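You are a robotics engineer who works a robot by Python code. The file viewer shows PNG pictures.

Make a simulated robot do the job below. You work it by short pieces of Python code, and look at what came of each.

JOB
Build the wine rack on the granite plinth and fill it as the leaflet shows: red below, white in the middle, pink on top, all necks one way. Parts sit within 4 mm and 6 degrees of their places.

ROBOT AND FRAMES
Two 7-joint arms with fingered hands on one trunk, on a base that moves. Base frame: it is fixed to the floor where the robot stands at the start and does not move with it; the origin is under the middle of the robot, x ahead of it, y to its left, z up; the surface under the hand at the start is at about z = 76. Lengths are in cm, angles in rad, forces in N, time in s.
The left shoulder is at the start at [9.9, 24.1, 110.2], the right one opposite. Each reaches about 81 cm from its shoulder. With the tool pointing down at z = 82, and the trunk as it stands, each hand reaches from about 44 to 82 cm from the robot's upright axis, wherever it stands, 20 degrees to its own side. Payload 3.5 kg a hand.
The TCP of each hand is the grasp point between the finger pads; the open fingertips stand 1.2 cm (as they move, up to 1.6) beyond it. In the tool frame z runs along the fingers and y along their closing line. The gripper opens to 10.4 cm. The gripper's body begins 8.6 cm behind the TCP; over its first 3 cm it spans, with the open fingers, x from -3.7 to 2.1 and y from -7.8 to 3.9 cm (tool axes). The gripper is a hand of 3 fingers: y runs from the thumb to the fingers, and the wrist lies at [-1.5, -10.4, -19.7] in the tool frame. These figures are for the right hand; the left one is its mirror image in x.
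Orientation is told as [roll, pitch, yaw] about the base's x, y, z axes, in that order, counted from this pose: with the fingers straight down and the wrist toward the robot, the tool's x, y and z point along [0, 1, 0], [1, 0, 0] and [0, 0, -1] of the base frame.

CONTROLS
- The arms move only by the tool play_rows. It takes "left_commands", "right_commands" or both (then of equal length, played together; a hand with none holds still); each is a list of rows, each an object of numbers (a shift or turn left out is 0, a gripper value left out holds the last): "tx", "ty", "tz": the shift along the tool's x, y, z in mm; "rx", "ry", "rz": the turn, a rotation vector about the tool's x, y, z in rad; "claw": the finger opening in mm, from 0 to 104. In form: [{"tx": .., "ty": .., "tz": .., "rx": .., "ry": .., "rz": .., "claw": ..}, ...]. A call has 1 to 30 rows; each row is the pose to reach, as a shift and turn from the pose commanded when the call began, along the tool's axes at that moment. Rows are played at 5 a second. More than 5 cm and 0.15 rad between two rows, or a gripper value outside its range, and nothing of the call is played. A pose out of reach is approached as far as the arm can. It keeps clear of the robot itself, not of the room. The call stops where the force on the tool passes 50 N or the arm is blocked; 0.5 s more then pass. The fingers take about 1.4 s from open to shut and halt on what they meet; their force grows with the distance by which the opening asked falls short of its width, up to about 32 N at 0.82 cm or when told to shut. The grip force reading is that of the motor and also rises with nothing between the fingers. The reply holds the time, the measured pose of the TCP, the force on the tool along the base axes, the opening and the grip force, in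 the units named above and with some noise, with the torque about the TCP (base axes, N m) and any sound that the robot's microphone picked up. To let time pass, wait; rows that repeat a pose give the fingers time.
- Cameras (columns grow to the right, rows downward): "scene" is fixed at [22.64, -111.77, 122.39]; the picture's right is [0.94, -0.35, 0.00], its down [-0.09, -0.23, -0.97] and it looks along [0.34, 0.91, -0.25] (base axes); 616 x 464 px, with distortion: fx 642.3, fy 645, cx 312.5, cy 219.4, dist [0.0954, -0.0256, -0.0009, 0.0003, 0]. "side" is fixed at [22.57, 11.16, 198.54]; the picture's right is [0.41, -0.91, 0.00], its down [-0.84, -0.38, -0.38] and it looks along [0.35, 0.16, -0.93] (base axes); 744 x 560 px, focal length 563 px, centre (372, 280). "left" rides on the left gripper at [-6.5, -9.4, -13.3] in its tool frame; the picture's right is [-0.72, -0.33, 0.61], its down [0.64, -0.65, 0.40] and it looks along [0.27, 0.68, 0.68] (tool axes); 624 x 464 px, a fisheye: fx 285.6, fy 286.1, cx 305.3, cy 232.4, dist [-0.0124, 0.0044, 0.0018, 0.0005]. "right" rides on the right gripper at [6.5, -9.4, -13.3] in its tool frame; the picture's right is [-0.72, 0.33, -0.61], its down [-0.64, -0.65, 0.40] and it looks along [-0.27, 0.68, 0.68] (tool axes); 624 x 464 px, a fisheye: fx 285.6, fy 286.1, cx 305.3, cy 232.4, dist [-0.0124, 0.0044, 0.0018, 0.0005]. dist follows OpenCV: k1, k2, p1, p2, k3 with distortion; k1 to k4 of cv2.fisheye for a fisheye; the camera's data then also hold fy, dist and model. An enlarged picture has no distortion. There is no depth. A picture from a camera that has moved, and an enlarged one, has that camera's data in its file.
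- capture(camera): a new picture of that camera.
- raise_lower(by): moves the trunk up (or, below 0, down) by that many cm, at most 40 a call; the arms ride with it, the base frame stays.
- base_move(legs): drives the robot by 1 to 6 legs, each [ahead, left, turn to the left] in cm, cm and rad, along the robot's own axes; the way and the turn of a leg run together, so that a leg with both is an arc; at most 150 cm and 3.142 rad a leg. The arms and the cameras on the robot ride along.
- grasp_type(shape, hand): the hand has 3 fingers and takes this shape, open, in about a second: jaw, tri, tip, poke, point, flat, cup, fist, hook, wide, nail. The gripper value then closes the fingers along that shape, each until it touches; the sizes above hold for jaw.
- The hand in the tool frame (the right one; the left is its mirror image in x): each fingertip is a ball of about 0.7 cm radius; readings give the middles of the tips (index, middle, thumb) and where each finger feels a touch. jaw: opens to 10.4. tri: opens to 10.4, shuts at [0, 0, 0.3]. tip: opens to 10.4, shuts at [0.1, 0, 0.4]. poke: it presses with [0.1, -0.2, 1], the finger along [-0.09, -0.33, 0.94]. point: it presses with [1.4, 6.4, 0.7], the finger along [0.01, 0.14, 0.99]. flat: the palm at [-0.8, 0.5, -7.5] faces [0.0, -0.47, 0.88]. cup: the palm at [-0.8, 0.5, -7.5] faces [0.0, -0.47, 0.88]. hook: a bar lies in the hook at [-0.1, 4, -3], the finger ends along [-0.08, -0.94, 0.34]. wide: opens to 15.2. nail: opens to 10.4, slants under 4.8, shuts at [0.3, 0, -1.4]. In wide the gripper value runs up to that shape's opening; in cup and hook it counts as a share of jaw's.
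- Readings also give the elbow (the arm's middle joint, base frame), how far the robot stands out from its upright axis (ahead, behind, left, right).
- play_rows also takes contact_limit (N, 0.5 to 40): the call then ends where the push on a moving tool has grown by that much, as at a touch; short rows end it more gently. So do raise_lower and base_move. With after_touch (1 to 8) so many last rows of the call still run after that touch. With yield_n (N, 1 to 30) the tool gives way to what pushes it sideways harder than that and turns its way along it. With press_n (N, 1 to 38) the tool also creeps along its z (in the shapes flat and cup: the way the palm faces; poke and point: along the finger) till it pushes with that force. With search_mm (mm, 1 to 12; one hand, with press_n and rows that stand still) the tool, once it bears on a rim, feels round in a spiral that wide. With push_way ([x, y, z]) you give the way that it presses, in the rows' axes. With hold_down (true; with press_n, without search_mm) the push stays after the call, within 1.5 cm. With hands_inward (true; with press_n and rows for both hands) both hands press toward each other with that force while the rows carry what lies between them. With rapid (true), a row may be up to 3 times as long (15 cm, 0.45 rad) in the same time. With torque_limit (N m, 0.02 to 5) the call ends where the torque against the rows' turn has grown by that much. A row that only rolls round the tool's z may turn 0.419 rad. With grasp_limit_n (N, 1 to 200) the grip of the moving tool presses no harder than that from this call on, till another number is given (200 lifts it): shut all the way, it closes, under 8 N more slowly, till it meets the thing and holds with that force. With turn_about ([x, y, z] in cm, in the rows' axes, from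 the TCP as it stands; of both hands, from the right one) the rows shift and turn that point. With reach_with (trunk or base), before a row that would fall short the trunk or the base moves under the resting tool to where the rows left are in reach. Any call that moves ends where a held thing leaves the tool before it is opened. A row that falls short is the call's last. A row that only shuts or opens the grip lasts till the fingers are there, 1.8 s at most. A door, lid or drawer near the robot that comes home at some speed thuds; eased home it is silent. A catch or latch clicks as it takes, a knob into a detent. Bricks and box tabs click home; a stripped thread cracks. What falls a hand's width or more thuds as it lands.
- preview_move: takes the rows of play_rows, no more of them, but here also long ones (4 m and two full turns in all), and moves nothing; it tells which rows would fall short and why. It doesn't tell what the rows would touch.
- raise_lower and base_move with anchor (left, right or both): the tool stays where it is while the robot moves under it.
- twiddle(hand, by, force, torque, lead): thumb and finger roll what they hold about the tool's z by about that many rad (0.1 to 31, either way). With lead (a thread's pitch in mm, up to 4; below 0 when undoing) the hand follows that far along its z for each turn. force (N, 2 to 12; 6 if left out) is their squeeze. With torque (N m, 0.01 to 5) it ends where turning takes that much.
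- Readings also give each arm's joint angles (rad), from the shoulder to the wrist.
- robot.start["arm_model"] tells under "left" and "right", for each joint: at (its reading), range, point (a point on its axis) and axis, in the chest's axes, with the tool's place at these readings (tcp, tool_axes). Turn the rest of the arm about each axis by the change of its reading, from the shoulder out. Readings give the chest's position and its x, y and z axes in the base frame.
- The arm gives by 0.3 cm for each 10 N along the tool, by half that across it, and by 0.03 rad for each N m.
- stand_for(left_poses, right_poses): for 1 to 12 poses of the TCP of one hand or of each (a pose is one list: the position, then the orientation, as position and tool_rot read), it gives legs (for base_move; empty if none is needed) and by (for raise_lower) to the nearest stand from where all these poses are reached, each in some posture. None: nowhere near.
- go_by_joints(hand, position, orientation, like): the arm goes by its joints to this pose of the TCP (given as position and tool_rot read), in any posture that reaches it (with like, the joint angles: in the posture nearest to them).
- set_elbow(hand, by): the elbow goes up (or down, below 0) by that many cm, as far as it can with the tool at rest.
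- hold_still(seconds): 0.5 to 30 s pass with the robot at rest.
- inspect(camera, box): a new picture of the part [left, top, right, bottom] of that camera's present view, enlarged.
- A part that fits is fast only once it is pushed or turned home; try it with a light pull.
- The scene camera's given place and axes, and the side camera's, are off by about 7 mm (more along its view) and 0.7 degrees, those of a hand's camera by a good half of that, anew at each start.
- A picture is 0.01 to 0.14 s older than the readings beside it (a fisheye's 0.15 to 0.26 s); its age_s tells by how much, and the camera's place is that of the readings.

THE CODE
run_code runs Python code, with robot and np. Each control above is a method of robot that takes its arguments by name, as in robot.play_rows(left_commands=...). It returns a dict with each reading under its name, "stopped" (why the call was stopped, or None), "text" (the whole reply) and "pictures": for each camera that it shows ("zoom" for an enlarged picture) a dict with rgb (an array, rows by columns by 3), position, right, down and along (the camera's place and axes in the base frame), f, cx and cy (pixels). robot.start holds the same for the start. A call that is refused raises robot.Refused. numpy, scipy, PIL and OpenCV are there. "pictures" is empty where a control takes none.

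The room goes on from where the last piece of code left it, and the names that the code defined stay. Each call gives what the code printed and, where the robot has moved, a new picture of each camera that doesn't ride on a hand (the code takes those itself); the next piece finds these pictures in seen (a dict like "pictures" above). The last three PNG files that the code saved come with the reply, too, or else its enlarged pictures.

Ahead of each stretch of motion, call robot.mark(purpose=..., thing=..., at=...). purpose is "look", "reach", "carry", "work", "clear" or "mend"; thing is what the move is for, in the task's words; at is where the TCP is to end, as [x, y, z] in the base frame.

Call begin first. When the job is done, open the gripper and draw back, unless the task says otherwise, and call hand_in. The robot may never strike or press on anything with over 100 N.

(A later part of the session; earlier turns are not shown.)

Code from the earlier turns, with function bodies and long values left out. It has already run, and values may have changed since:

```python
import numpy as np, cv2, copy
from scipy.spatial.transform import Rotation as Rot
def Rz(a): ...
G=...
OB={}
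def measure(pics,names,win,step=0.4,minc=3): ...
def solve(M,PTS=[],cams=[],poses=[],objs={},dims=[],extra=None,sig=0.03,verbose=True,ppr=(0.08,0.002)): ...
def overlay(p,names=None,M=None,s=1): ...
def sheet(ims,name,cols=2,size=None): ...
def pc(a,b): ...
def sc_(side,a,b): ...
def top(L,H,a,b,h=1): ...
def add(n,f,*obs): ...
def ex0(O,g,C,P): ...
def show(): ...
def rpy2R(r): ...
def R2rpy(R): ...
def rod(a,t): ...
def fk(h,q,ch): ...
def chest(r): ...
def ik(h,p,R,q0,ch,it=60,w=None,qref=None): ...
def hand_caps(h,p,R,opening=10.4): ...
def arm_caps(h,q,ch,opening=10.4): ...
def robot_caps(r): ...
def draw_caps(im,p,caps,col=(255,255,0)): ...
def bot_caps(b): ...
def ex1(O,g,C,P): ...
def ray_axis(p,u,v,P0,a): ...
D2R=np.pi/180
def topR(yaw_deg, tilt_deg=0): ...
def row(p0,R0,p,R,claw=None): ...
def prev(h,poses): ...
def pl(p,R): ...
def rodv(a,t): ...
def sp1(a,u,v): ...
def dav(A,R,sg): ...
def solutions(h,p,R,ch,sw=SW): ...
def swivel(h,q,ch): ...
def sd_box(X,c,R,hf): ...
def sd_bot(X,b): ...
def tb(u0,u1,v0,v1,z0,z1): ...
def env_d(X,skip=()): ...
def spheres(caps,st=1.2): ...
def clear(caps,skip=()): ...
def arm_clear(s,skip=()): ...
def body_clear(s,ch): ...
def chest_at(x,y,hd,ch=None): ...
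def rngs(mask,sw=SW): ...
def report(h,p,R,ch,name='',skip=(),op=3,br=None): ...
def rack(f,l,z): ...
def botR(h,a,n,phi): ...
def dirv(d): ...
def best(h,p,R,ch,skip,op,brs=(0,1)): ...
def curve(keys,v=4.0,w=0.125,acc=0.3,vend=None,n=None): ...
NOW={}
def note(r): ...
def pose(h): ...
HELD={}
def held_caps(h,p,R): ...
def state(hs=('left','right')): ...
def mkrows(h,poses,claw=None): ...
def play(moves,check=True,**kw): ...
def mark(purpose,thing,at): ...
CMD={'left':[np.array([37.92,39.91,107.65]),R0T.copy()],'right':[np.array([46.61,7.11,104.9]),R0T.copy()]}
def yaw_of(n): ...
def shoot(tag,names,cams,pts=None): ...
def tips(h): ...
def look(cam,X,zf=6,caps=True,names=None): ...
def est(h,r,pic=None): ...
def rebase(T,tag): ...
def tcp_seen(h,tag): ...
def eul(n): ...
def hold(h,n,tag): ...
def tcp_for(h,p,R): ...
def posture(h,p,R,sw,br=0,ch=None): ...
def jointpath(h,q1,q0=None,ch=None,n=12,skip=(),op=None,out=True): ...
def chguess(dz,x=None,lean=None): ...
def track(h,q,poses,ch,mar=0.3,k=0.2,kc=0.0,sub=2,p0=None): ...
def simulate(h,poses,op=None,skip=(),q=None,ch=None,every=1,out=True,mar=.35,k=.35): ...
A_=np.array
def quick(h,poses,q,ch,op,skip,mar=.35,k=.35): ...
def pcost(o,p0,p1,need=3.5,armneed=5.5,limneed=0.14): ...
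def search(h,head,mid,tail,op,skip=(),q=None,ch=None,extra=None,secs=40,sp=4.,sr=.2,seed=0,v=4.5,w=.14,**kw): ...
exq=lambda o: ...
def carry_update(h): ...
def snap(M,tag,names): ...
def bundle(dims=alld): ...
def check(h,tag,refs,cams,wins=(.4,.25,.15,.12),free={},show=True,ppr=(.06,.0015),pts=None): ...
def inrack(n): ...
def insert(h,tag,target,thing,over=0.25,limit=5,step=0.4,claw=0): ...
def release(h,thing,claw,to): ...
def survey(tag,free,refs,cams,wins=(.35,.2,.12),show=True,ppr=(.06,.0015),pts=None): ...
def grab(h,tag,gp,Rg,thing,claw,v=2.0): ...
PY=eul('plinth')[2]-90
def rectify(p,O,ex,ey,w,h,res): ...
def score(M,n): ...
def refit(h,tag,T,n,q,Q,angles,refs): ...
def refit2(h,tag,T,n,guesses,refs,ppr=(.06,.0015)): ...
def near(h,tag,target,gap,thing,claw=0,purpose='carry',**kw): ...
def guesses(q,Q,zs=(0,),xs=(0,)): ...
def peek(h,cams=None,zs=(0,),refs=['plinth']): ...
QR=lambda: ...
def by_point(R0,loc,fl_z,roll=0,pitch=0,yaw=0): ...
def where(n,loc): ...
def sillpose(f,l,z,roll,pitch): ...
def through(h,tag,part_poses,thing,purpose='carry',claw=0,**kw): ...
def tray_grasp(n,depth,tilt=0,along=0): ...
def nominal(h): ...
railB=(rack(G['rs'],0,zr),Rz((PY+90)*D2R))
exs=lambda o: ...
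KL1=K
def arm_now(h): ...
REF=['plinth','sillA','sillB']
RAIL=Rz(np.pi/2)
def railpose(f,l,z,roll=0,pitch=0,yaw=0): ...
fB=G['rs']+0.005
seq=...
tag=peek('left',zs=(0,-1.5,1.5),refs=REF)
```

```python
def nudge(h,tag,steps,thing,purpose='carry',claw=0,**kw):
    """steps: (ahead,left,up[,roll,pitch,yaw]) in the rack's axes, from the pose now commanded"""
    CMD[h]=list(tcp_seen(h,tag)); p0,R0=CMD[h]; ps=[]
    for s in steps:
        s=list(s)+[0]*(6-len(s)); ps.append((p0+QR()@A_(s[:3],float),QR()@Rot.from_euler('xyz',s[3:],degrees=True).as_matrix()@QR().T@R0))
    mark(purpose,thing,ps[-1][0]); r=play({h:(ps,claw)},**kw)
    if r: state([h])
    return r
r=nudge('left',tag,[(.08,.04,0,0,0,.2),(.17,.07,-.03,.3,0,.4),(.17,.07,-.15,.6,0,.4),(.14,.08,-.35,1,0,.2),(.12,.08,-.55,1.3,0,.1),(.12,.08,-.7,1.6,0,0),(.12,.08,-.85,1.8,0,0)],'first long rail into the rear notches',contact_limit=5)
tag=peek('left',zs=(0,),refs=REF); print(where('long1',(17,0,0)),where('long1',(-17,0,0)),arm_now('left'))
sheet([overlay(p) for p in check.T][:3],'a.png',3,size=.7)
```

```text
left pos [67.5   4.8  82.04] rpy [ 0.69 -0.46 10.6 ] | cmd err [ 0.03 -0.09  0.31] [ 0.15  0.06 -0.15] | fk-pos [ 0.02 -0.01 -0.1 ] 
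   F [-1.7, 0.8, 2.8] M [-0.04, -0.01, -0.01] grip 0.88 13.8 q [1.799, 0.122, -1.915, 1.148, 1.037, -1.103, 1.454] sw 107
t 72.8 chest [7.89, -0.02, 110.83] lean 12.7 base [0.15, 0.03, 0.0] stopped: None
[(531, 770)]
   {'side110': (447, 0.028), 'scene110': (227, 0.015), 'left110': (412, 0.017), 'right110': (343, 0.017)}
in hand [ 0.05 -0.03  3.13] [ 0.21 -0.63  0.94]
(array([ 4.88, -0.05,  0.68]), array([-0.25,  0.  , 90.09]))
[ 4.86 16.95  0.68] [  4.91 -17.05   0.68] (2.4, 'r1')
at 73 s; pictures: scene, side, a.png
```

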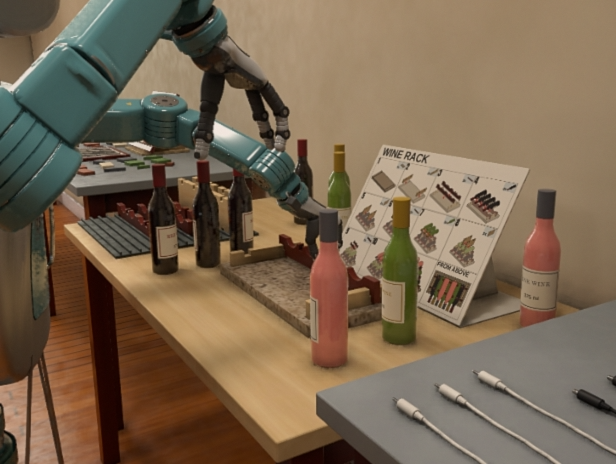

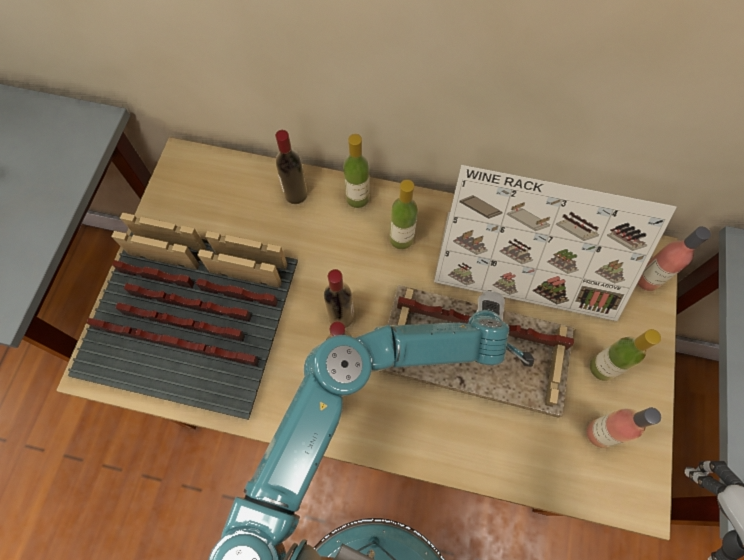

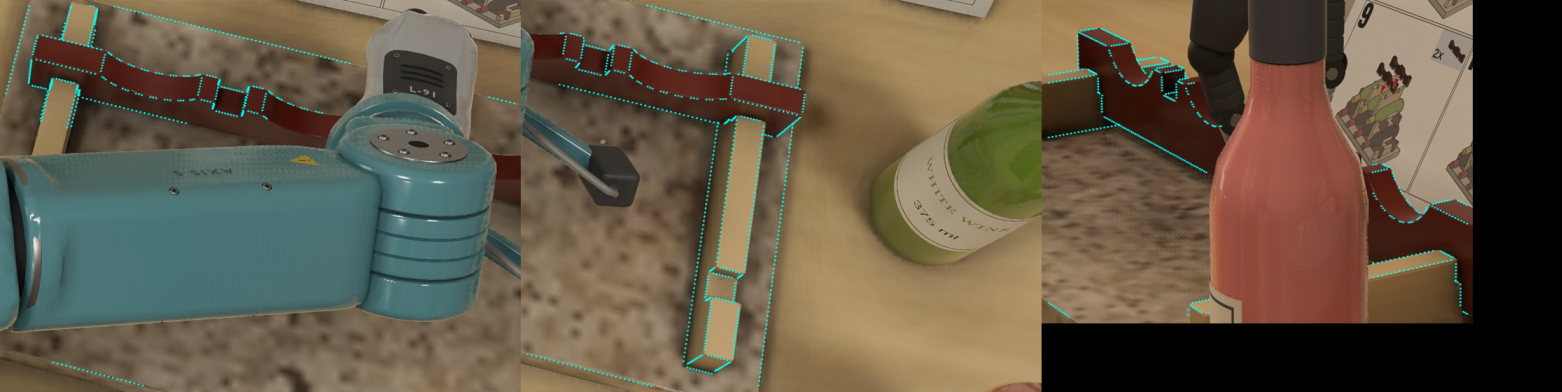

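```python
zr=0.68
HELD.pop('left'); CMD['left']=list(tcp_seen('left',tag)); p0,R0=CMD['left']
g1,Rg=tray_grasp('long2',0.9,0,-0.1); pre=g1+[0,0,4]
K=[(p0,R0),(p0+[0,0,14],R0),(A_([60,12,108.]),rpy2R(A_([3,4,14])*D2R)),(A_([51,34,113.]),rpy2R(A_([2,4,13])*D2R)),(A_([42,57,102.]),topR(12)),(pre+[0,0,7],Rg),(pre,Rg)]
ret=curve(K,v=4.8,w=.145,acc=.25); q=simulate('left',ret,every=3,op=3); print(simulate.W)
q=simulate('left',curve([(pre,Rg),(g1,Rg)],v=2),q=q,op=2.4,every=9); print(simulate.W)
HELD['left']=('long2',(OB['long2']['p']-g1)@Rg,Rg.T@OB['long2']['R'])
railF=(rack(-G['rs'],0,zr),Rz((PY+90)*D2R)); tp,tR=tcp_for('left',*railF); hov=tp+[0,0,2.35+1.5]
hd=[(g1,Rg),(g1+[0,0,13],Rg)]; tl=[(hov+[1,-1,17],tR),(hov,tR)]
md=[(KL1[2][0]+[3,1,0],KL1[2][1]),KL1[3],(KL1[4][0]+[0,-3,0],KL1[4][1])]
K=search('left',hd,md,tl,1.4,skip=('tray','sillA','sillB','long1'),q=q,secs=50,armneed=5.5,need=6,limneed=.1,sr=.1,sp=3,v=4.6,extra=exs)
path=curve(K,v=4.6,w=.14); simulate('left',path,q=q,every=2,op=1.4); print(simulate.W); KL2=K
HELD.pop('left')
```

```text
1 [67.5  4.8 82.8] sw 107 [ 1.82  0.13 -1.91  1.16  1.05 -1.12  1.45] (2.9, 'r1') (0.5, 'long1') 
4 [66.6  5.7 92.4] sw 106 [ 1.99  0.19 -1.83  1.27  1.18 -1.26  1.37] (8.0, 'r1') (8.2, 'long1') 
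7 [ 61.8  11.7 104. ] sw 104 [ 2.21  0.4  -1.73  1.48  1.37 -1.47  1.28] (14.7, 'r1') (19.6, 'r2') 
10 [ 55.7  22.9 109.8] sw 96 [ 2.37  0.76 -1.68  1.74  1.47 -1.6   1.15] (18.8, 'r1') (11.4, 'r2') 
13 [ 50.3  36.  110. ] sw 81 [ 2.44  1.18 -1.67  1.9   1.48 -1.63  0.88] (21.6, 'r1') (9.7, 'r3') 
16 [ 45.2  48.4 105.5] sw 69 [ 2.44  1.59 -1.68  1.93  1.42 -1.55  0.52] (23.3, 'r1') (15.7, 'r3') 
19 [40.  58.9 97.5] sw 67 [ 2.4   1.89 -1.75  1.82  1.4  -1.36  0.12] (23.9, 'r1') (15.5, 'mid1') 
22 [36.7 64.3 88. ] sw 73 [ 2.37  2.04 -1.94  1.68  1.43 -1.11 -0.15] (23.9, 'r1') (6.2, 'long2') 
25 [36.4 64.7 83.8] sw 77 [ 2.38  2.06 -2.06  1.64  1.43 -0.99 -0.19] (20.2, 'long2') (2.2, 'long2') 
{'arm': (2.9, 'r1'), 'hand': (0.5, 'long1'), 'held': (99, ''), 'short': 0, 'lim': 0.37, 'sw': 78, 'n': 25}
1 [36.4 64.7 83.5] sw 77 [ 2.38  2.06 -2.07  1.64  1.43 -0.99 -0.2 ] (20.0, 'long2') (1.8, 'long2') 
6 [36.4 64.7 79.8] sw 81 [ 2.41  2.06 -2.2   1.6   1.43 -0.88 -0.22] (16.6, 'long2') (0.2, 'long2') 
{'arm': (16.6, 'long2'), 'hand': (0.2, 'long2'), 'held': (99, ''), 'short': 0, 'lim': 0.37, 'sw': 82, 'n': 6}
cost 6.1 -> 5.2 in 102 rounds
   via [ 48.7  59.4 103.4] [ 0.  0. 11.]
   via [ 49.4  41.6 115.8] [ 0.  0. 11.]
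   via [ 59.5   8.2 107.4] [ 0.  0. 10.]
1 [36.4 64.7 80.8] sw 80 [ 2.4   2.06 -2.16  1.61  1.43 -0.9  -0.21] (18.5, 'tray') (1.3, 'mid1') (0.3, 'tray') 
3 [37.  64.5 86.5] sw 75 [ 2.38  2.03 -1.99  1.66  1.43 -1.06 -0.16] (23.9, 'r1') (4.9, 'mid1') (4.0, 'mid1') 
5 [40.  62.8 94.6] sw 69 [ 2.39  1.9  -1.83  1.67  1.43 -1.26 -0.04] (23.9, 'r1') (12.6, 'mid1') (10.7, 'mid1') 
7 [ 44.6  59.2 101.2] sw 68 [ 2.43  1.71 -1.76  1.65  1.44 -1.37  0.12] (23.6, 'r1') (16.6, 'panA1') (9.3, 'r2') 
9 [ 48.   53.4 106.9] sw 68 [ 2.46  1.53 -1.72  1.68  1.45 -1.48  0.31] (23.1, 'r1') (19.1, 'r3') (6.0, 'r2') 
11 [ 49.7  45.8 111. ] sw 72 [ 2.5   1.37 -1.69  1.75  1.47 -1.56  0.54] (22.6, 'r1') (14.7, 'r3') (8.4, 'r2') 
13 [ 51.4  37.2 112.4] sw 79 [ 2.49  1.19 -1.68  1.83  1.49 -1.58  0.79] (21.9, 'r1') (12.0, 'r3') (9.7, 'r2') 
15 [ 53.5  28.6 111.8] sw 89 [ 2.45  0.98 -1.69  1.85  1.48 -1.56  1.02] (20.7, 'r1') (11.0, 'r2') (9.3, 'r2') 
17 [ 55.7  20.2 110.1] sw 98 [ 2.39  0.75 -1.7   1.8   1.46 -1.52  1.21] (19.0, 'r1') (13.1, 'r2') (7.7, 'r3') 
19 [ 57.7  12.  107.5] sw 105 [ 2.33  0.5  -1.72  1.69  1.42 -1.49  1.35] (17.2, 'r1') (18.5, 'r2') (6.0, 'r3') 
21 [ 58.8   4.9 102.6] sw 108 [ 2.23  0.3  -1.75  1.6   1.35 -1.44  1.48] (15.2, 'r1') (19.5, 'long1') (7.5, 'r2') 
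23 [58.4  3.1 94.2] sw 110 [ 2.11  0.25 -1.85  1.64  1.21 -1.36  1.64] (11.5, 'r1') (12.2, 'long1') (7.3, 'r2') 
25 [58.1  3.1 88.3] sw 110 [ 2.01  0.23 -1.92  1.66  1.09 -1.3   1.73] (8.5, 'r1') (8.1, 'long1') (3.9, 'sillB') 
27 [58.   3.2 85.9] sw 110 [ 1.97  0.23 -1.95  1.66  1.04 -1.28  1.77] (7.2, 'r1') (6.5, 'plinth') (1.5, 'sillB') 
{'arm': (7.2, 'r1'), 'hand': (1.3, 'mid1'), 'held': (0.3, 'tray'), 'short': 0, 'lim': 0.4, 'sw': 111, 'n': 27}
at 73 s; pictures: none, as the robot has not moved
```

```python
r=release('left','first long rail',30,p0)
mark('reach','second long rail of the wine rack',g1)
r=play({'left':(ret,[30]*12+[25]*(len(ret)-12))}); state(['left'])
survey('19',{'sillA':[0,1,5],'sillB':[0,1,5],'long1':range(6)},['plinth'],[('side',6),('scene',6),('right',5)],wins=(.2,.12,.1))
for n in('sillA','sillB','long1'): print(n,inrack(n))
survey('20',{'long2':[0,1,5]},['mid1','mid2'],[('side',6),('left',4)],show=False); print(OB['long2']['p'],eul('long2'),tcp_seen('left','20')[0],CMD['left'][0])
```

```text
left pos [36.35 64.75 83.99] rpy [ 0.29  0.23 11.29] | cmd err [-0.03  0.01  0.16] [0.24 0.28 0.15] | fk-pos [-0.07  0.09 -0.02] 
   F [-0.3, 1.1, 0.1] M [-0.02, -0.03, -0.02] grip 2.48 0.0 q [2.34, 2.051, -2.028, 1.651, 1.438, -0.99, -0.182] sw 79
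t 80.0 chest [8.01, 0.06, 110.5] lean 12.9 base [0.15, 0.03, 0.0] stopped: None
   {'side19': (663, 0.025), 'scene19': (405, 0.012), 'right19': (643, 0.02)}
[('right19', array([ 0.04, -0.07, -0.01]), array([-0.02,  0.1 , -0.02]))]
sillA (array([ 0.02, 17.03, -1.15]), array([  0.  ,   0.  , 179.85]))
sillB (array([  0.04, -17.07,  -1.12]), array([ 0. ,  0. , -0.1]))
long1 (array([ 4.86, -0.05,  0.69]), array([-0.5 ,  0.01, 90.09]))
   {'side20': (199, 0.018), 'left20': (499, 0.03)}
[('left20', array([0.08, 0.05, 0.01]), array([-0.02, -0.04,  0.08]))]
[36.35 64.84 76.6 ] [  0.     0.   101.28] [36.38 64.81 83.97] [36.38 64.74 83.83]
at 80 s; pictures: scene, side, a.png, b.png
```

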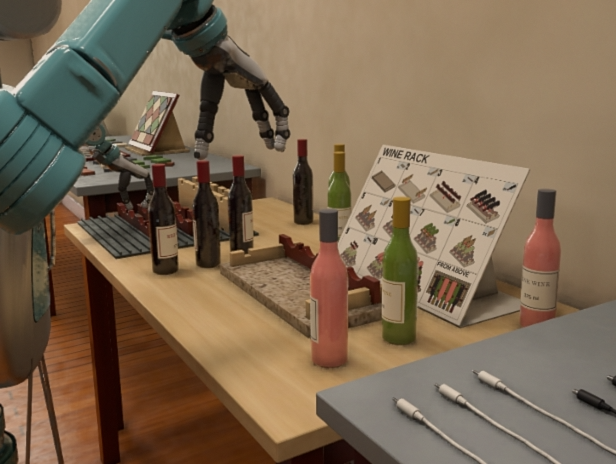

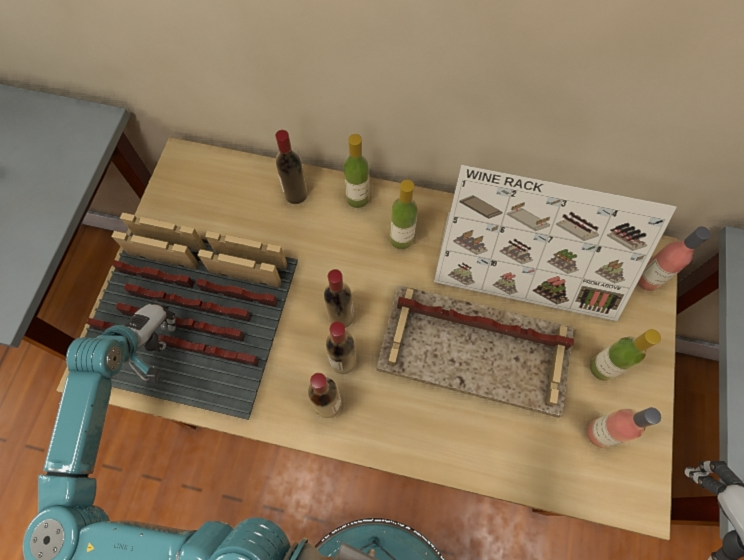

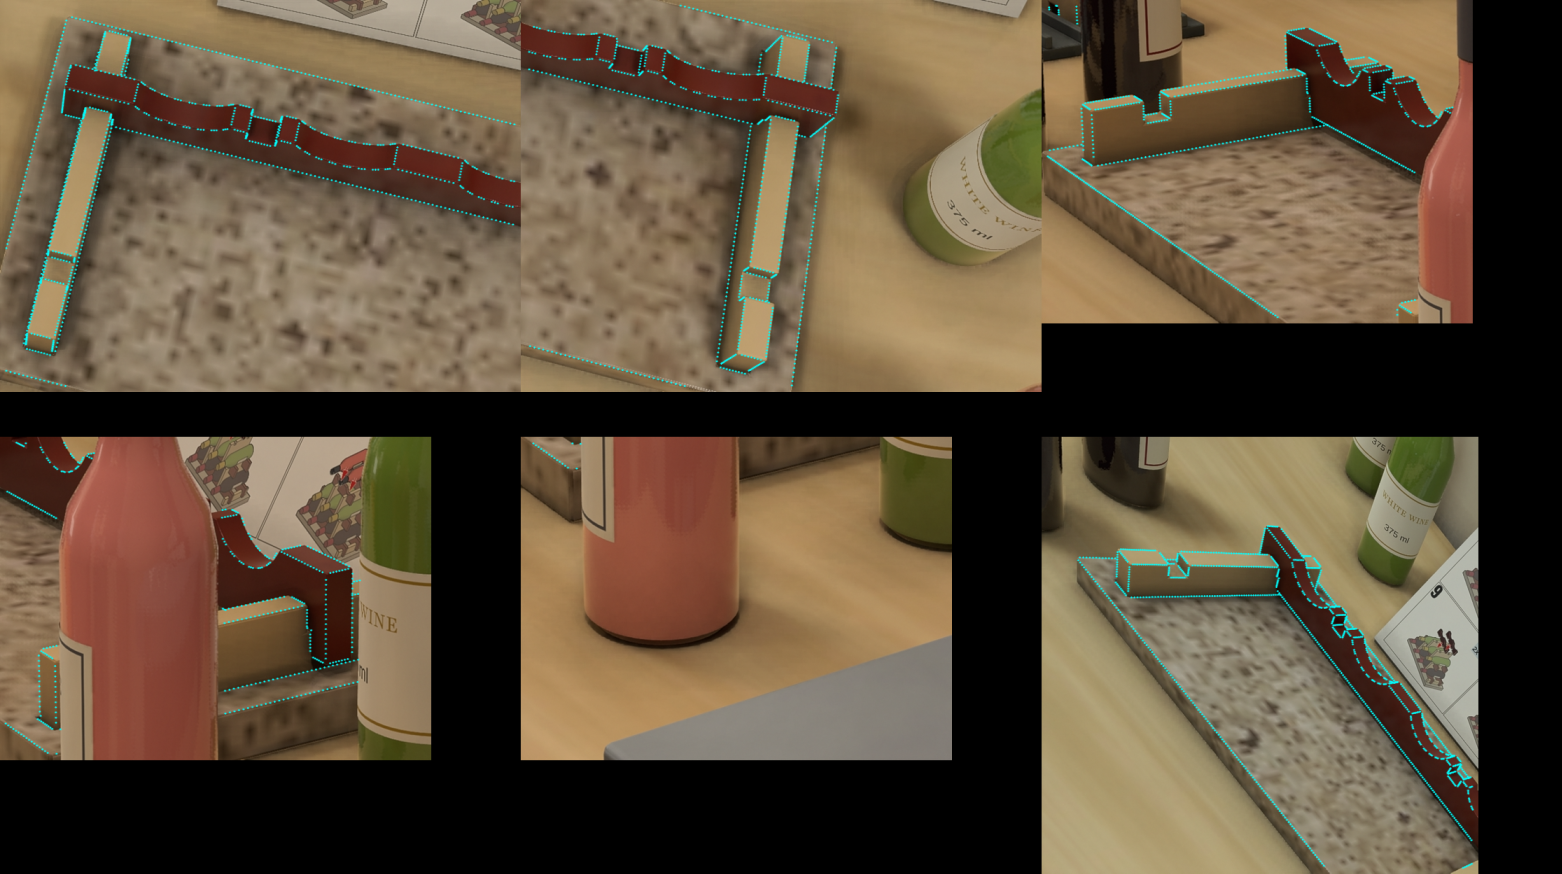

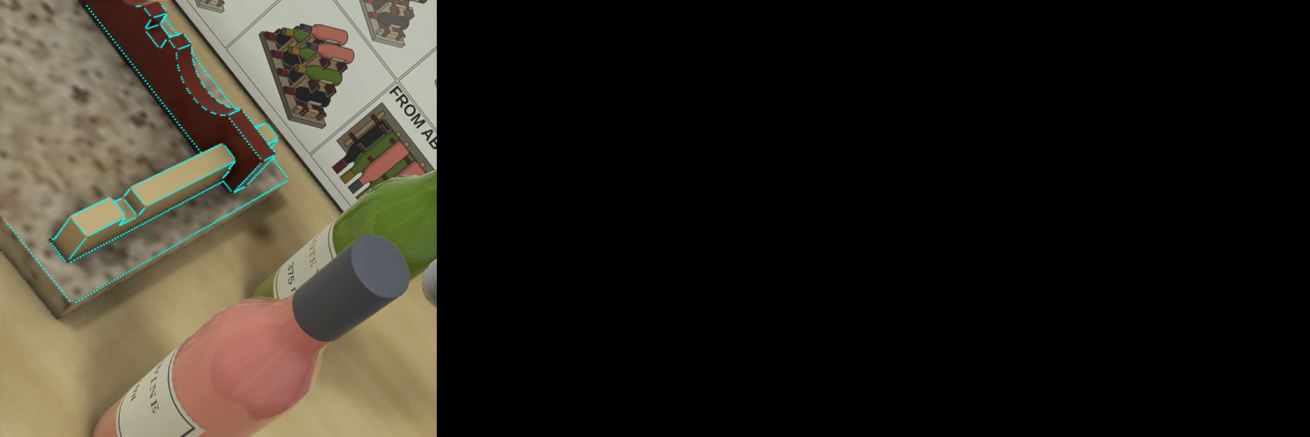

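```python
g1,Rg=tray_grasp('long2',0.9,0,-0.1)
r=grab('left','20',g1,Rg,'second long rail of the wine rack',25)
survey('21',{'long2':range(6)},['mid1','mid2'],[('side',6),('left',4)],show=False); print(OB['long2']['p'],eul('long2')); hold('left','long2','21')
ok=0.8<NOW['left_grip_width']<1.4 and len(NOW['left_touch'])==3 and abs(eul('long2')[0])<5
if ok:
    CMD['left']=list(tcp_seen('left','21')); p0,R0=CMD['left']; nominal('left')
    railF=(rack(-4.77,-0.02,zr),Rz((PY+90)*D2R)); tp,tR=tcp_for('left',*railF); hov=tp+[0,0,2.35+1.3]
    K=[(p0,R0),(p0+[0,0,13],R0)]+KL2[2:5]+[(hov+[.5,-.5,17],tR),(hov,tR)]
    path=curve(K,v=4.7,w=.14,acc=.25); path+=[path[-1]]*1; simulate('left',path,every=5,op=1.4); print(simulate.W)
    if len(path)<=30 and simulate.W['arm'][0]>5:
        mark('carry','second long rail to the front notches of the sills',tp); r=play({'left':(path,0)})
        state(['left']); print(arm_now('left'))
        REF=['plinth','sillA','sillB','long1']
        tag=peek('left',zs=(0,-2,2),refs=REF)
        ims=[overlay(p) for p in check.T]; sheet(ims[:6],'a.png',3,size=.6)
```

```text
left pos [36.21 64.73 79.61] rpy [ 0.06  0.11 11.06] | cmd err [-0.16 -0.01 -0.22] [ 0.03  0.12 -0.22] | fk-pos [0.11 0.09 0.1 ] 
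   F [0.3, 0.0, 0.1] M [0.0, 0.01, 0.02] grip 1.11 14.4 q [2.372, 2.054, -2.178, 1.606, 1.442, -0.864, -0.222] sw 83
t 82.6 chest [8.0, 0.1, 110.54] lean 12.9 base [0.15, 0.03, 0.0] stopped: None
[[-0.54, 0.76, 0.4], [1.18, 0.8, 0.41], [0.01, -0.64, 0.26]] [[-0.55, 1.18, 0.38], [1.17, 1.33, 0.39], [0.01, -1.19, 0.29]]
   {'side21': (208, 0.017), 'left21': (395, 0.019)}
[('left21', array([ 0.01,  0.05, -0.02]), array([0.01, 0.01, 0.13]))]
[36.31 64.85 76.57] [  0.51  -0.04 101.28]
in hand [0.02 0.05 3.06] [ 0.41 -0.07 -0.2 ]
1 [36.3 64.8 80.5] sw 82 [ 2.36  2.06 -2.15  1.62  1.44 -0.89 -0.21] (18.2, 'tray') (1.3, 'mid1') (0.1, 'tray') 
6 [41.7 61.7 97.4] sw 68 [ 2.37  1.83 -1.76  1.67  1.44 -1.31  0.03] (23.6, 'r1') (15.2, 'panA1') (11.4, 'r2') 
11 [ 49.7  46.  110.9] sw 71 [ 2.47  1.37 -1.64  1.75  1.46 -1.58  0.54] (22.4, 'r1') (14.8, 'r3') (8.5, 'r2') 
16 [ 54.7  23.9 110.9] sw 93 [ 2.4   0.85 -1.66  1.83  1.46 -1.56  1.13] (19.4, 'r1') (11.6, 'r2') (8.7, 'r2') 
21 [ 58.5   4.6 101. ] sw 107 [ 2.2   0.3  -1.74  1.62  1.31 -1.45  1.51] (13.9, 'r1') (18.1, 'long1') (7.6, 'r2') 
26 [58.   3.2 86.2] sw 108 [ 1.96  0.23 -1.91  1.67  1.04 -1.31  1.75] (6.7, 'r1') (6.9, 'plinth') (2.0, 'sillB') 
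28 [58.   3.2 85.5] sw 108 [ 1.95  0.23 -1.92  1.66  1.03 -1.3   1.76] (6.3, 'r1') (6.1, 'plinth') (1.3, 'sillB') 
{'arm': (6.3, 'r1'), 'hand': (1.3, 'mid1'), 'held': (0.1, 'tray'), 'short': 0, 'lim': 0.4, 'sw': 109, 'n': 28}
left pos [57.94  3.1  85.84] rpy [-0.06 -0.06  9.63] | cmd err [-0.04 -0.14  0.33] [-0.12 -0.08 -0.02] | fk-pos [-0.    0.1   0.06] 
   F [-0.1, 1.0, -0.7] M [-0.01, 0.02, 0.0] grip 1.01 14.2 q [1.972, 0.227, -1.937, 1.665, 1.047, -1.292, 1.763] sw 110
t 88.6 chest [7.98, 0.09, 110.59] lean 12.8 base [0.15, 0.03, 0.0] stopped: None
(7.0, 'r1')
[(413, 761), (413, 761), (414, 760)]
   {'side111': (230, 0.022), 'scene111': (398, 0.016), 'left111': (663, 0.022), 'right111': (608, 0.019)}
in hand [-0.01  0.11  3.  ] [ 0.13 -0.4   0.97]
(array([-4.66, -0.2 ,  4.78]), array([ 0.11,  0.39, 89.17]))
at 89 s; pictures: scene, side, a.png
```

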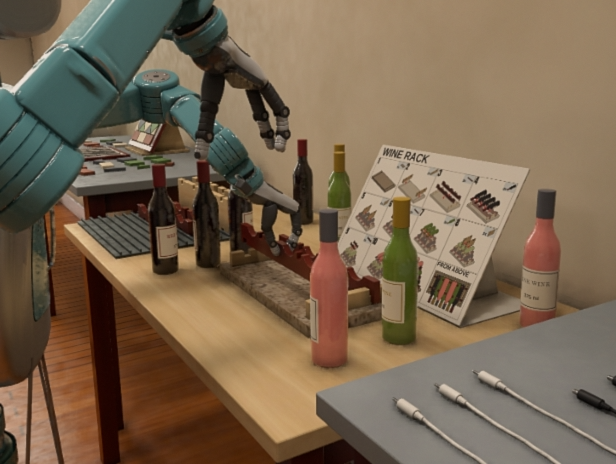

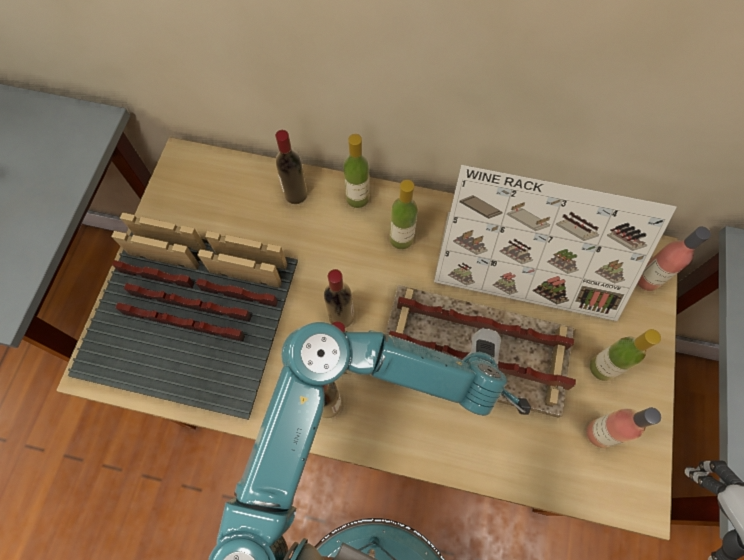

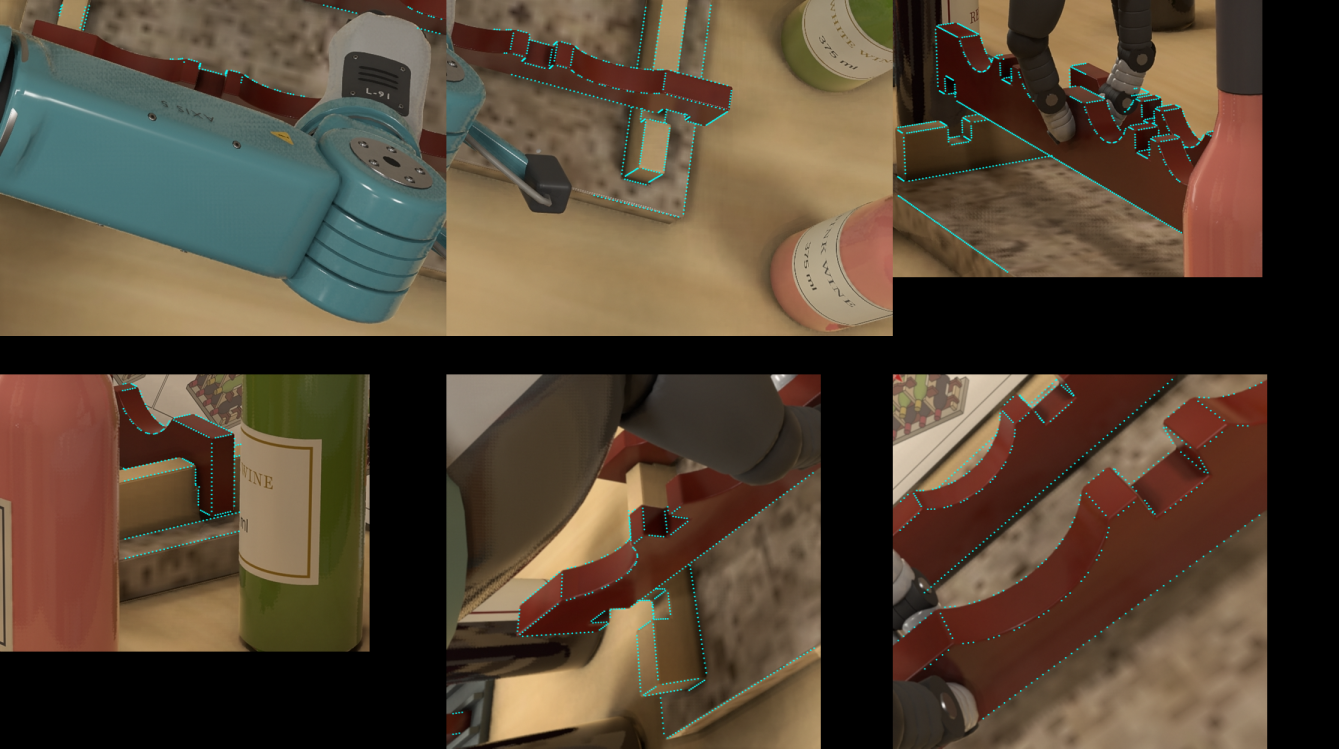

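```python
def ends(n,s=17): print('ends',where(n,(s,0,0)),where(n,(-s,0,0)),'arm',arm_now('left'))
fF=-4.77
r=through('left',tag,[railpose(fF+.03,-.06,4.3,0,0,-.2),railpose(fF,-.02,3.8),railpose(fF,-.02,3.4),railpose(fF,-.02,3.25)],'second long rail into the front notches')
tag=peek('left',zs=(0,),refs=REF); ends('long2')
sheet([overlay(p) for p in check.T][:3],'a.png',3,size=.5)
```

```text
left pos [57.89  3.22 84.27] rpy [ 0.52 -0.17 10.14] | cmd err [ 0.03 -0.01 -0.09] [ 0.12 -0.02 -0.48] | fk-pos [-0.05  0.17  0.06] 
   F [-0.1, 0.1, -1.1] M [-0.02, 0.0, 0.01] grip 1.01 14.1 q [1.943, 0.218, -1.955, 1.66, 1.012, -1.293, 1.789] sw 110
t 89.7 chest [7.98, 0.09, 110.59] lean 12.8 base [0.15, 0.03, 0.0] stopped: None
[[-0.6, 0.78, 0.29], [1.09, 0.75, 0.43], [-0.05, -0.56, 0.24]]
[(420, 734)]
   {'side112': (222, 0.028), 'scene112': (388, 0.017), 'left112': (627, 0.022), 'right112': (569, 0.023)}
in hand [-0.01  0.11  3.01] [ 0.23 -0.46  0.94]
(array([-4.73,  0.03,  3.22]), array([-0.05, -0.01, 89.71]))
ends [-4.64 17.03  3.22] [ -4.82 -16.97   3.22] arm (6.1, 'r1')
at 90 s; pictures: scene, side, a.png
```

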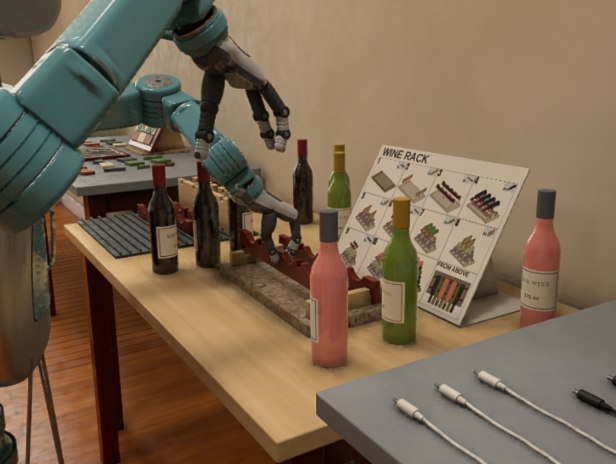

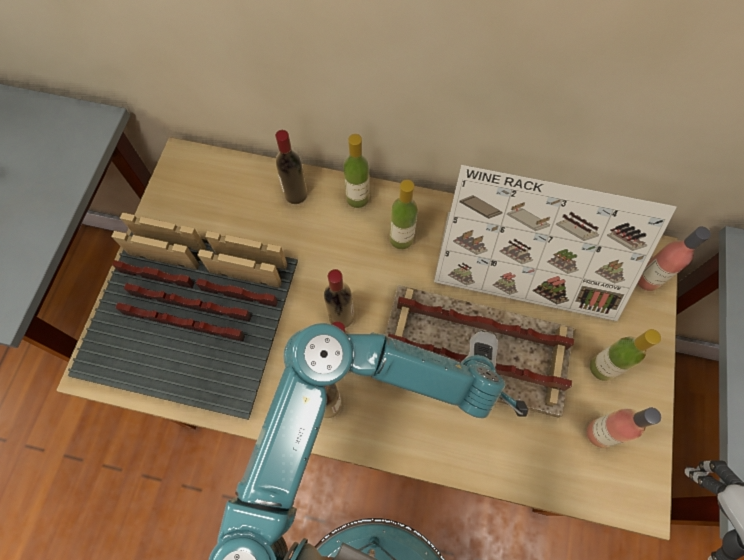

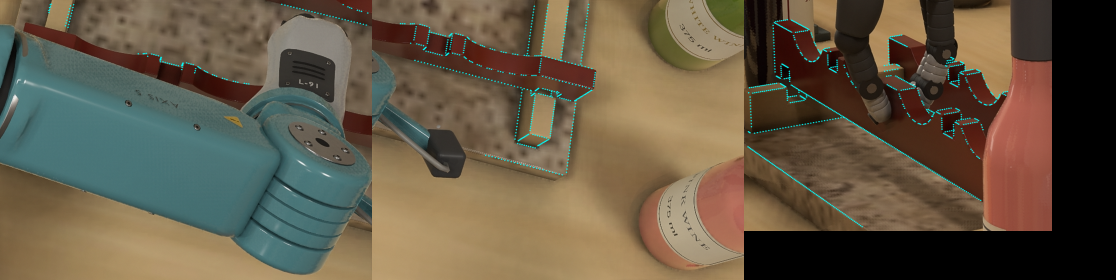

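```python
seq=[railpose(fF,-.02,3.15),railpose(fF,-.02,3.0),railpose(fF,-.02,2.75),railpose(fF,-.02,2.4),railpose(fF,-.02,2.1)]
r=through('left',tag,seq,'second long rail into the front notches',contact_limit=2.5)
tag=peek('left',zs=(0,),refs=REF); ends('long2')
e1,e2=where('long2',(17,0,0)),where('long2',(-17,0,0))
if r['stopped'] is None and abs(e1[0]+4.785)<.07 and abs(e2[0]+4.765)<.07 and abs(inrack('long2')[0][1]+.02)<.09:
    r=nudge('left',tag,[(0,0,-z) for z in(.15,.3,.55,.85,1.15,1.4,1.55,1.7)],'second long rail into the front notches',contact_limit=4)
    tag=peek('left',zs=(0,),refs=REF); ends('long2')
sheet([overlay(p) for p in check.T][:3],'a.png',3,size=.6)
```

```text
left pos [57.8   3.23 83.06] rpy [ 0.46 -0.11 10.77] | cmd err [-0.05  0.   -0.17] [-0.02  0.12  0.19] | fk-pos [-0.    0.06  0.13] 
   F [0.0, -0.2, -2.0] M [-0.02, 0.01, -0.03] grip 1.01 13.4 q [1.918, 0.208, -1.963, 1.648, 0.99, -1.292, 1.808] sw 110
t 91.2 chest [7.98, 0.09, 110.59] lean 12.8 base [0.15, 0.03, 0.0] stopped: None
[[-0.61, 0.85, 0.31], [1.18, 0.8, 0.41], [0.03, -0.61, 0.23]]
[(447, 707)]
   {'side113': (207, 0.027), 'scene113': (369, 0.015), 'left113': (584, 0.02), 'right113': (535, 0.021)}
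in hand [-0.02  0.1   2.98] [ 0.15 -0.53  1.01]
(array([-4.82, -0.06,  2.01]), array([-0.03,  0.06, 90.14]))
ends [-4.86 16.94  2.  ] [ -4.78 -17.06   2.03] arm (5.3, 'r1')
at 91 s; pictures: scene, side, a.png
```

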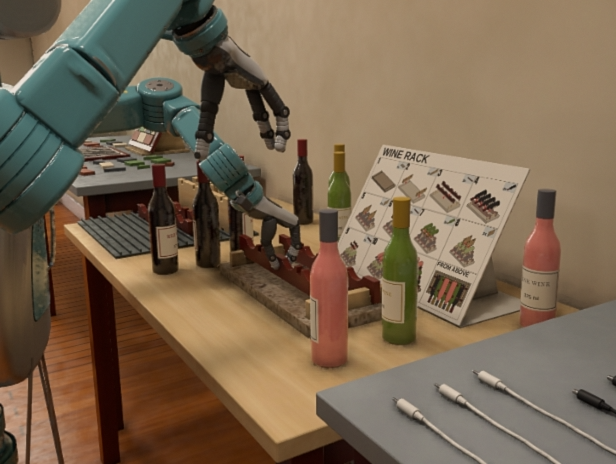

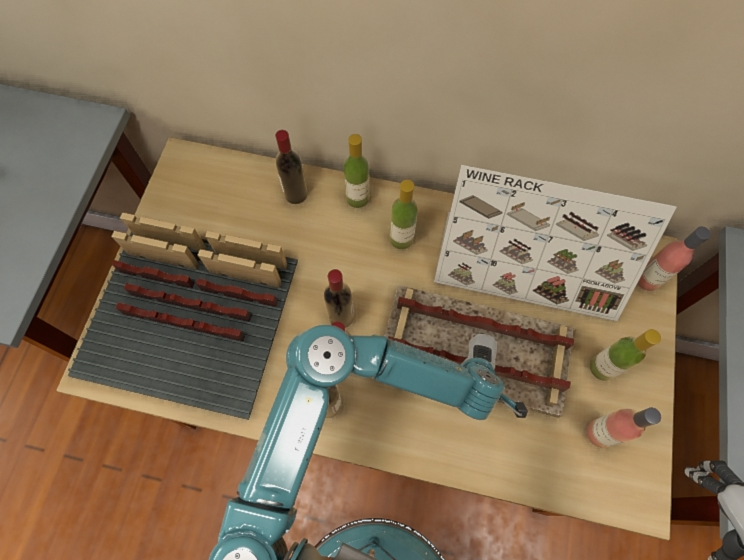

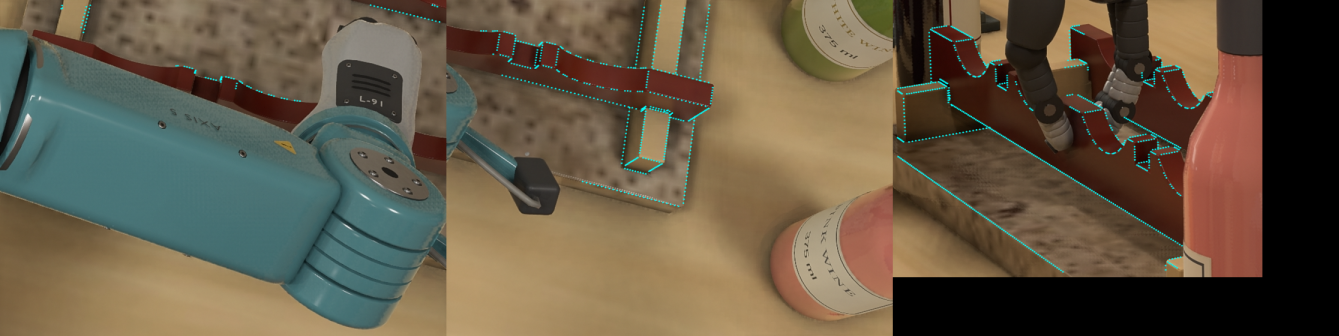

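```python
r=nudge('left',tag,[(.05,.03,-z,0,0,-.12) for z in(.05,.15,.3,.55,.85,1.15,1.35,1.5,1.62)],'second long rail into the front notches',contact_limit=4)
tag=peek('left',zs=(0,),refs=REF); ends('long2')
sheet([overlay(p) for p in check.T][:3],'a.png',3,size=.6)
```

```text
left pos [57.81  3.27 82.97] rpy [ 0.46 -0.11 10.77] | cmd err [0. 0. 0.] [0. 0. 0.] | fk-pos [0.01 0.08 0.07] 
   F [0.5, 0.1, 0.5] M [0.02, -0.01, -0.01] grip 1.08 14.3 q [1.913, 0.211, -1.962, 1.648, 0.984, -1.29, 1.806] sw 110
t 92.7 chest [7.97, 0.09, 110.58] lean 12.8 base [0.15, 0.03, 0.0] stopped: stopped in row 5 (left hand): the force on the tool changed by as much as was asked; the commanded pose now lies on the row's line, as far along as the tool got
[(416, 716)]
   {'side114': (214, 0.024), 'scene114': (352, 0.016), 'left114': (591, 0.018), 'right114': (542, 0.021)}
in hand [-0.04  0.08  2.94] [ 0.11 -0.52 -0.4 ]
(array([-4.77, -0.03,  1.89]), array([-0.1 ,  0.1 , 91.53]))
ends [-5.23 16.96  1.86] [ -4.32 -17.02   1.92] arm (5.2, 'r1')
at 93 s; pictures: scene, side, a.png
```

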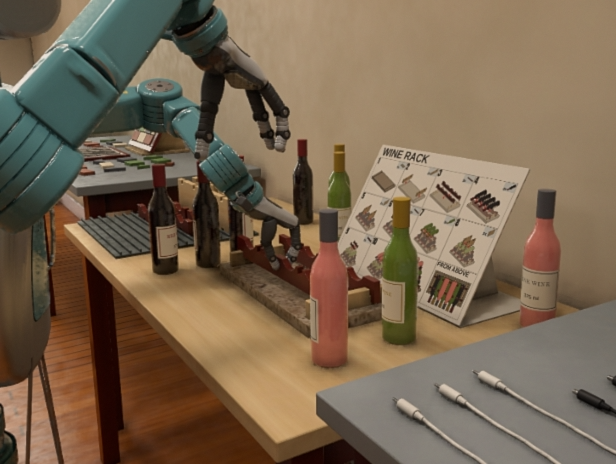

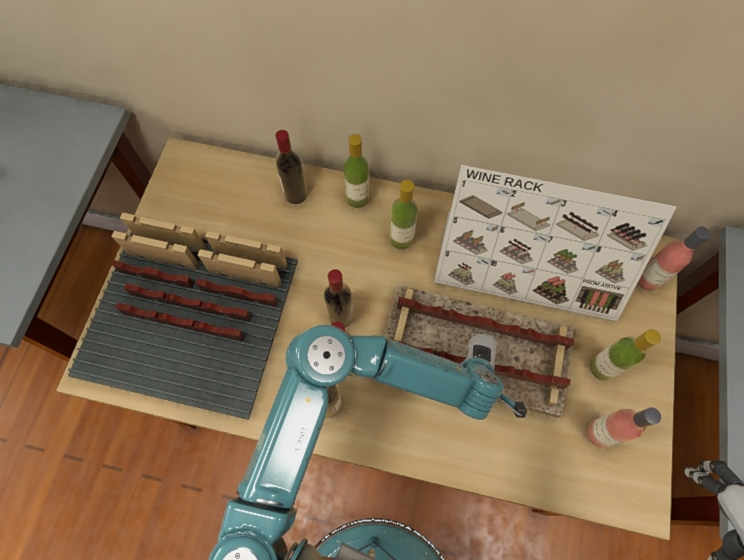

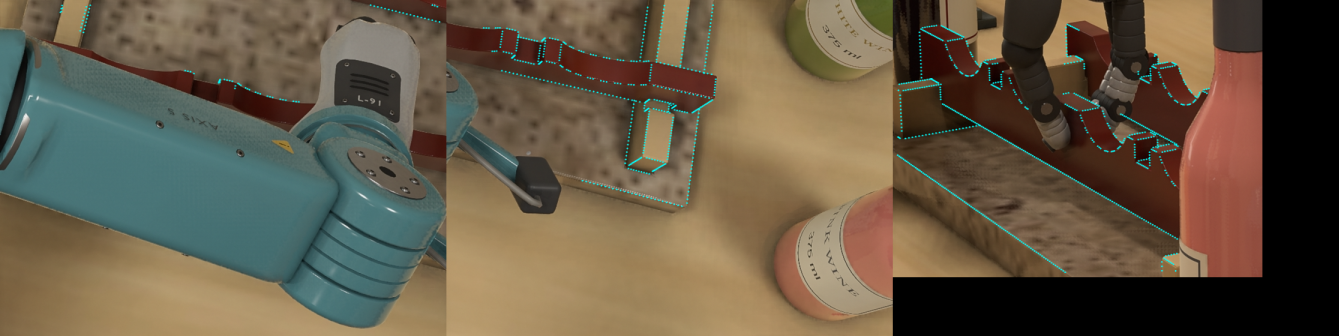

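```python
r=nudge('left',tag,[(0,0,.16,0,0,-.3),(0,0,.18,0,0,-1.2),(0,0,.16,0,0,-1.7)],'second long rail, squared over its notches',purpose='mend')
tag=peek('left',zs=(0,-1.5,1.5),refs=REF); ends('long2')
sheet([overlay(p) for p in check.T][:3],'a.png',3,size=.5)
```

```text
left pos [57.93  3.34 83.12] rpy [ 0.57 -0.23  9.17] | cmd err [0.04 0.08 0.01] [ 0.15 -0.    0.09] | fk-pos [-0.01  0.03  0.04] 
   F [-0.7, 0.7, -0.8] M [0.03, -0.01, 0.04] grip 1.07 13.6 q [1.915, 0.22, -1.96, 1.651, 0.983, -1.274, 1.78] sw 110
t 93.6 chest [7.98, 0.09, 110.59] lean 12.8 base [0.15, 0.03, 0.0] stopped: None
[(399, 701), (398, 703), (393, 701)]
   {'side115': (206, 0.035), 'scene115': (356, 0.023), 'left115': (614, 0.017), 'right115': (542, 0.025)}
in hand [-0.04  0.1   3.  ] [ 0.22 -0.01 -1.44]
(array([-4.74, -0.03,  2.04]), array([ 0.07, -0.42, 91.27]))
ends [-5.11 16.97  2.17] [ -4.36 -17.02   1.92] arm (5.2, 'r1')
at 94 s; pictures: scene, side, a.png
```

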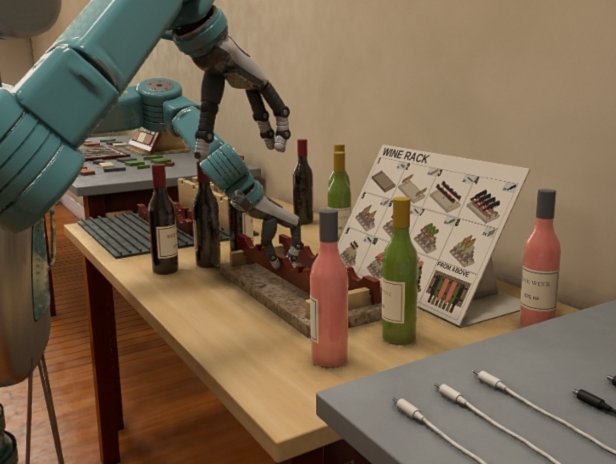

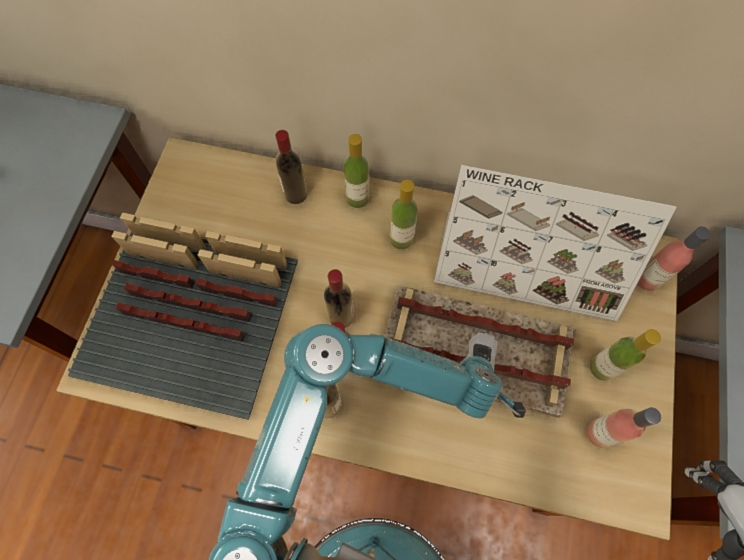

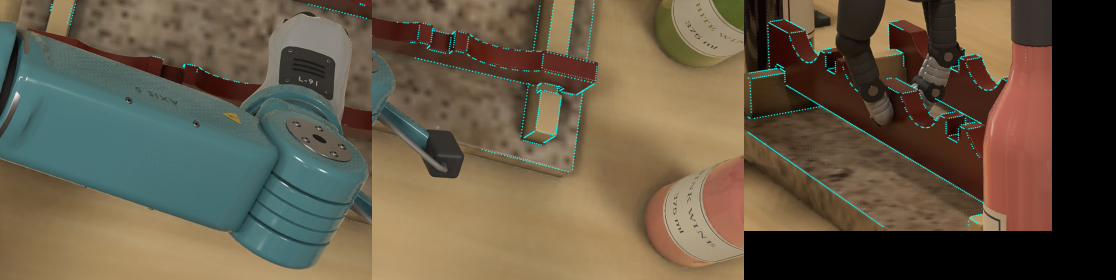

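```python
r=nudge('left',tag,[(.1,0,-.03,-.1,0,-.2),(.165,0,-.08,-.27,0,-.45)],'second long rail, left end over its notch',purpose='mend')
tag=peek('left',zs=(0,),refs=REF); ends('long2')
sheet([overlay(p) for p in check.T][:3],'a.png',3,size=.5)
```

```text
left pos [57.92  3.18 82.98] rpy [0.06 0.06 8.71] | cmd err [-0.15 -0.11 -0.09] [-0.14  0.18 -0.32] | fk-pos [-0.01  0.22  0.07] 
   F [-0.2, 0.6, 0.4] M [0.0, -0.02, 0.03] grip 1.07 14.1 q [1.911, 0.229, -1.958, 1.655, 0.979, -1.262, 1.773] sw 109
t 94.1 chest [7.98, 0.09, 110.59] lean 12.8 base [0.15, 0.03, 0.0] stopped: None
[(356, 709)]
   {'side116': (216, 0.026), 'scene116': (354, 0.017), 'left116': (597, 0.022), 'right116': (535, 0.025)}
in hand [-0.03  0.12  3.04] [-0.21  0.05 -2.16]
(array([-4.67, -0.05,  1.93]), array([-0.23, -0.05, 91.31]))
ends [-5.06 16.95  1.94] [ -4.28 -17.04   1.91] arm (5.1, 'r1')
at 94 s; pictures: scene, side, a.png
```

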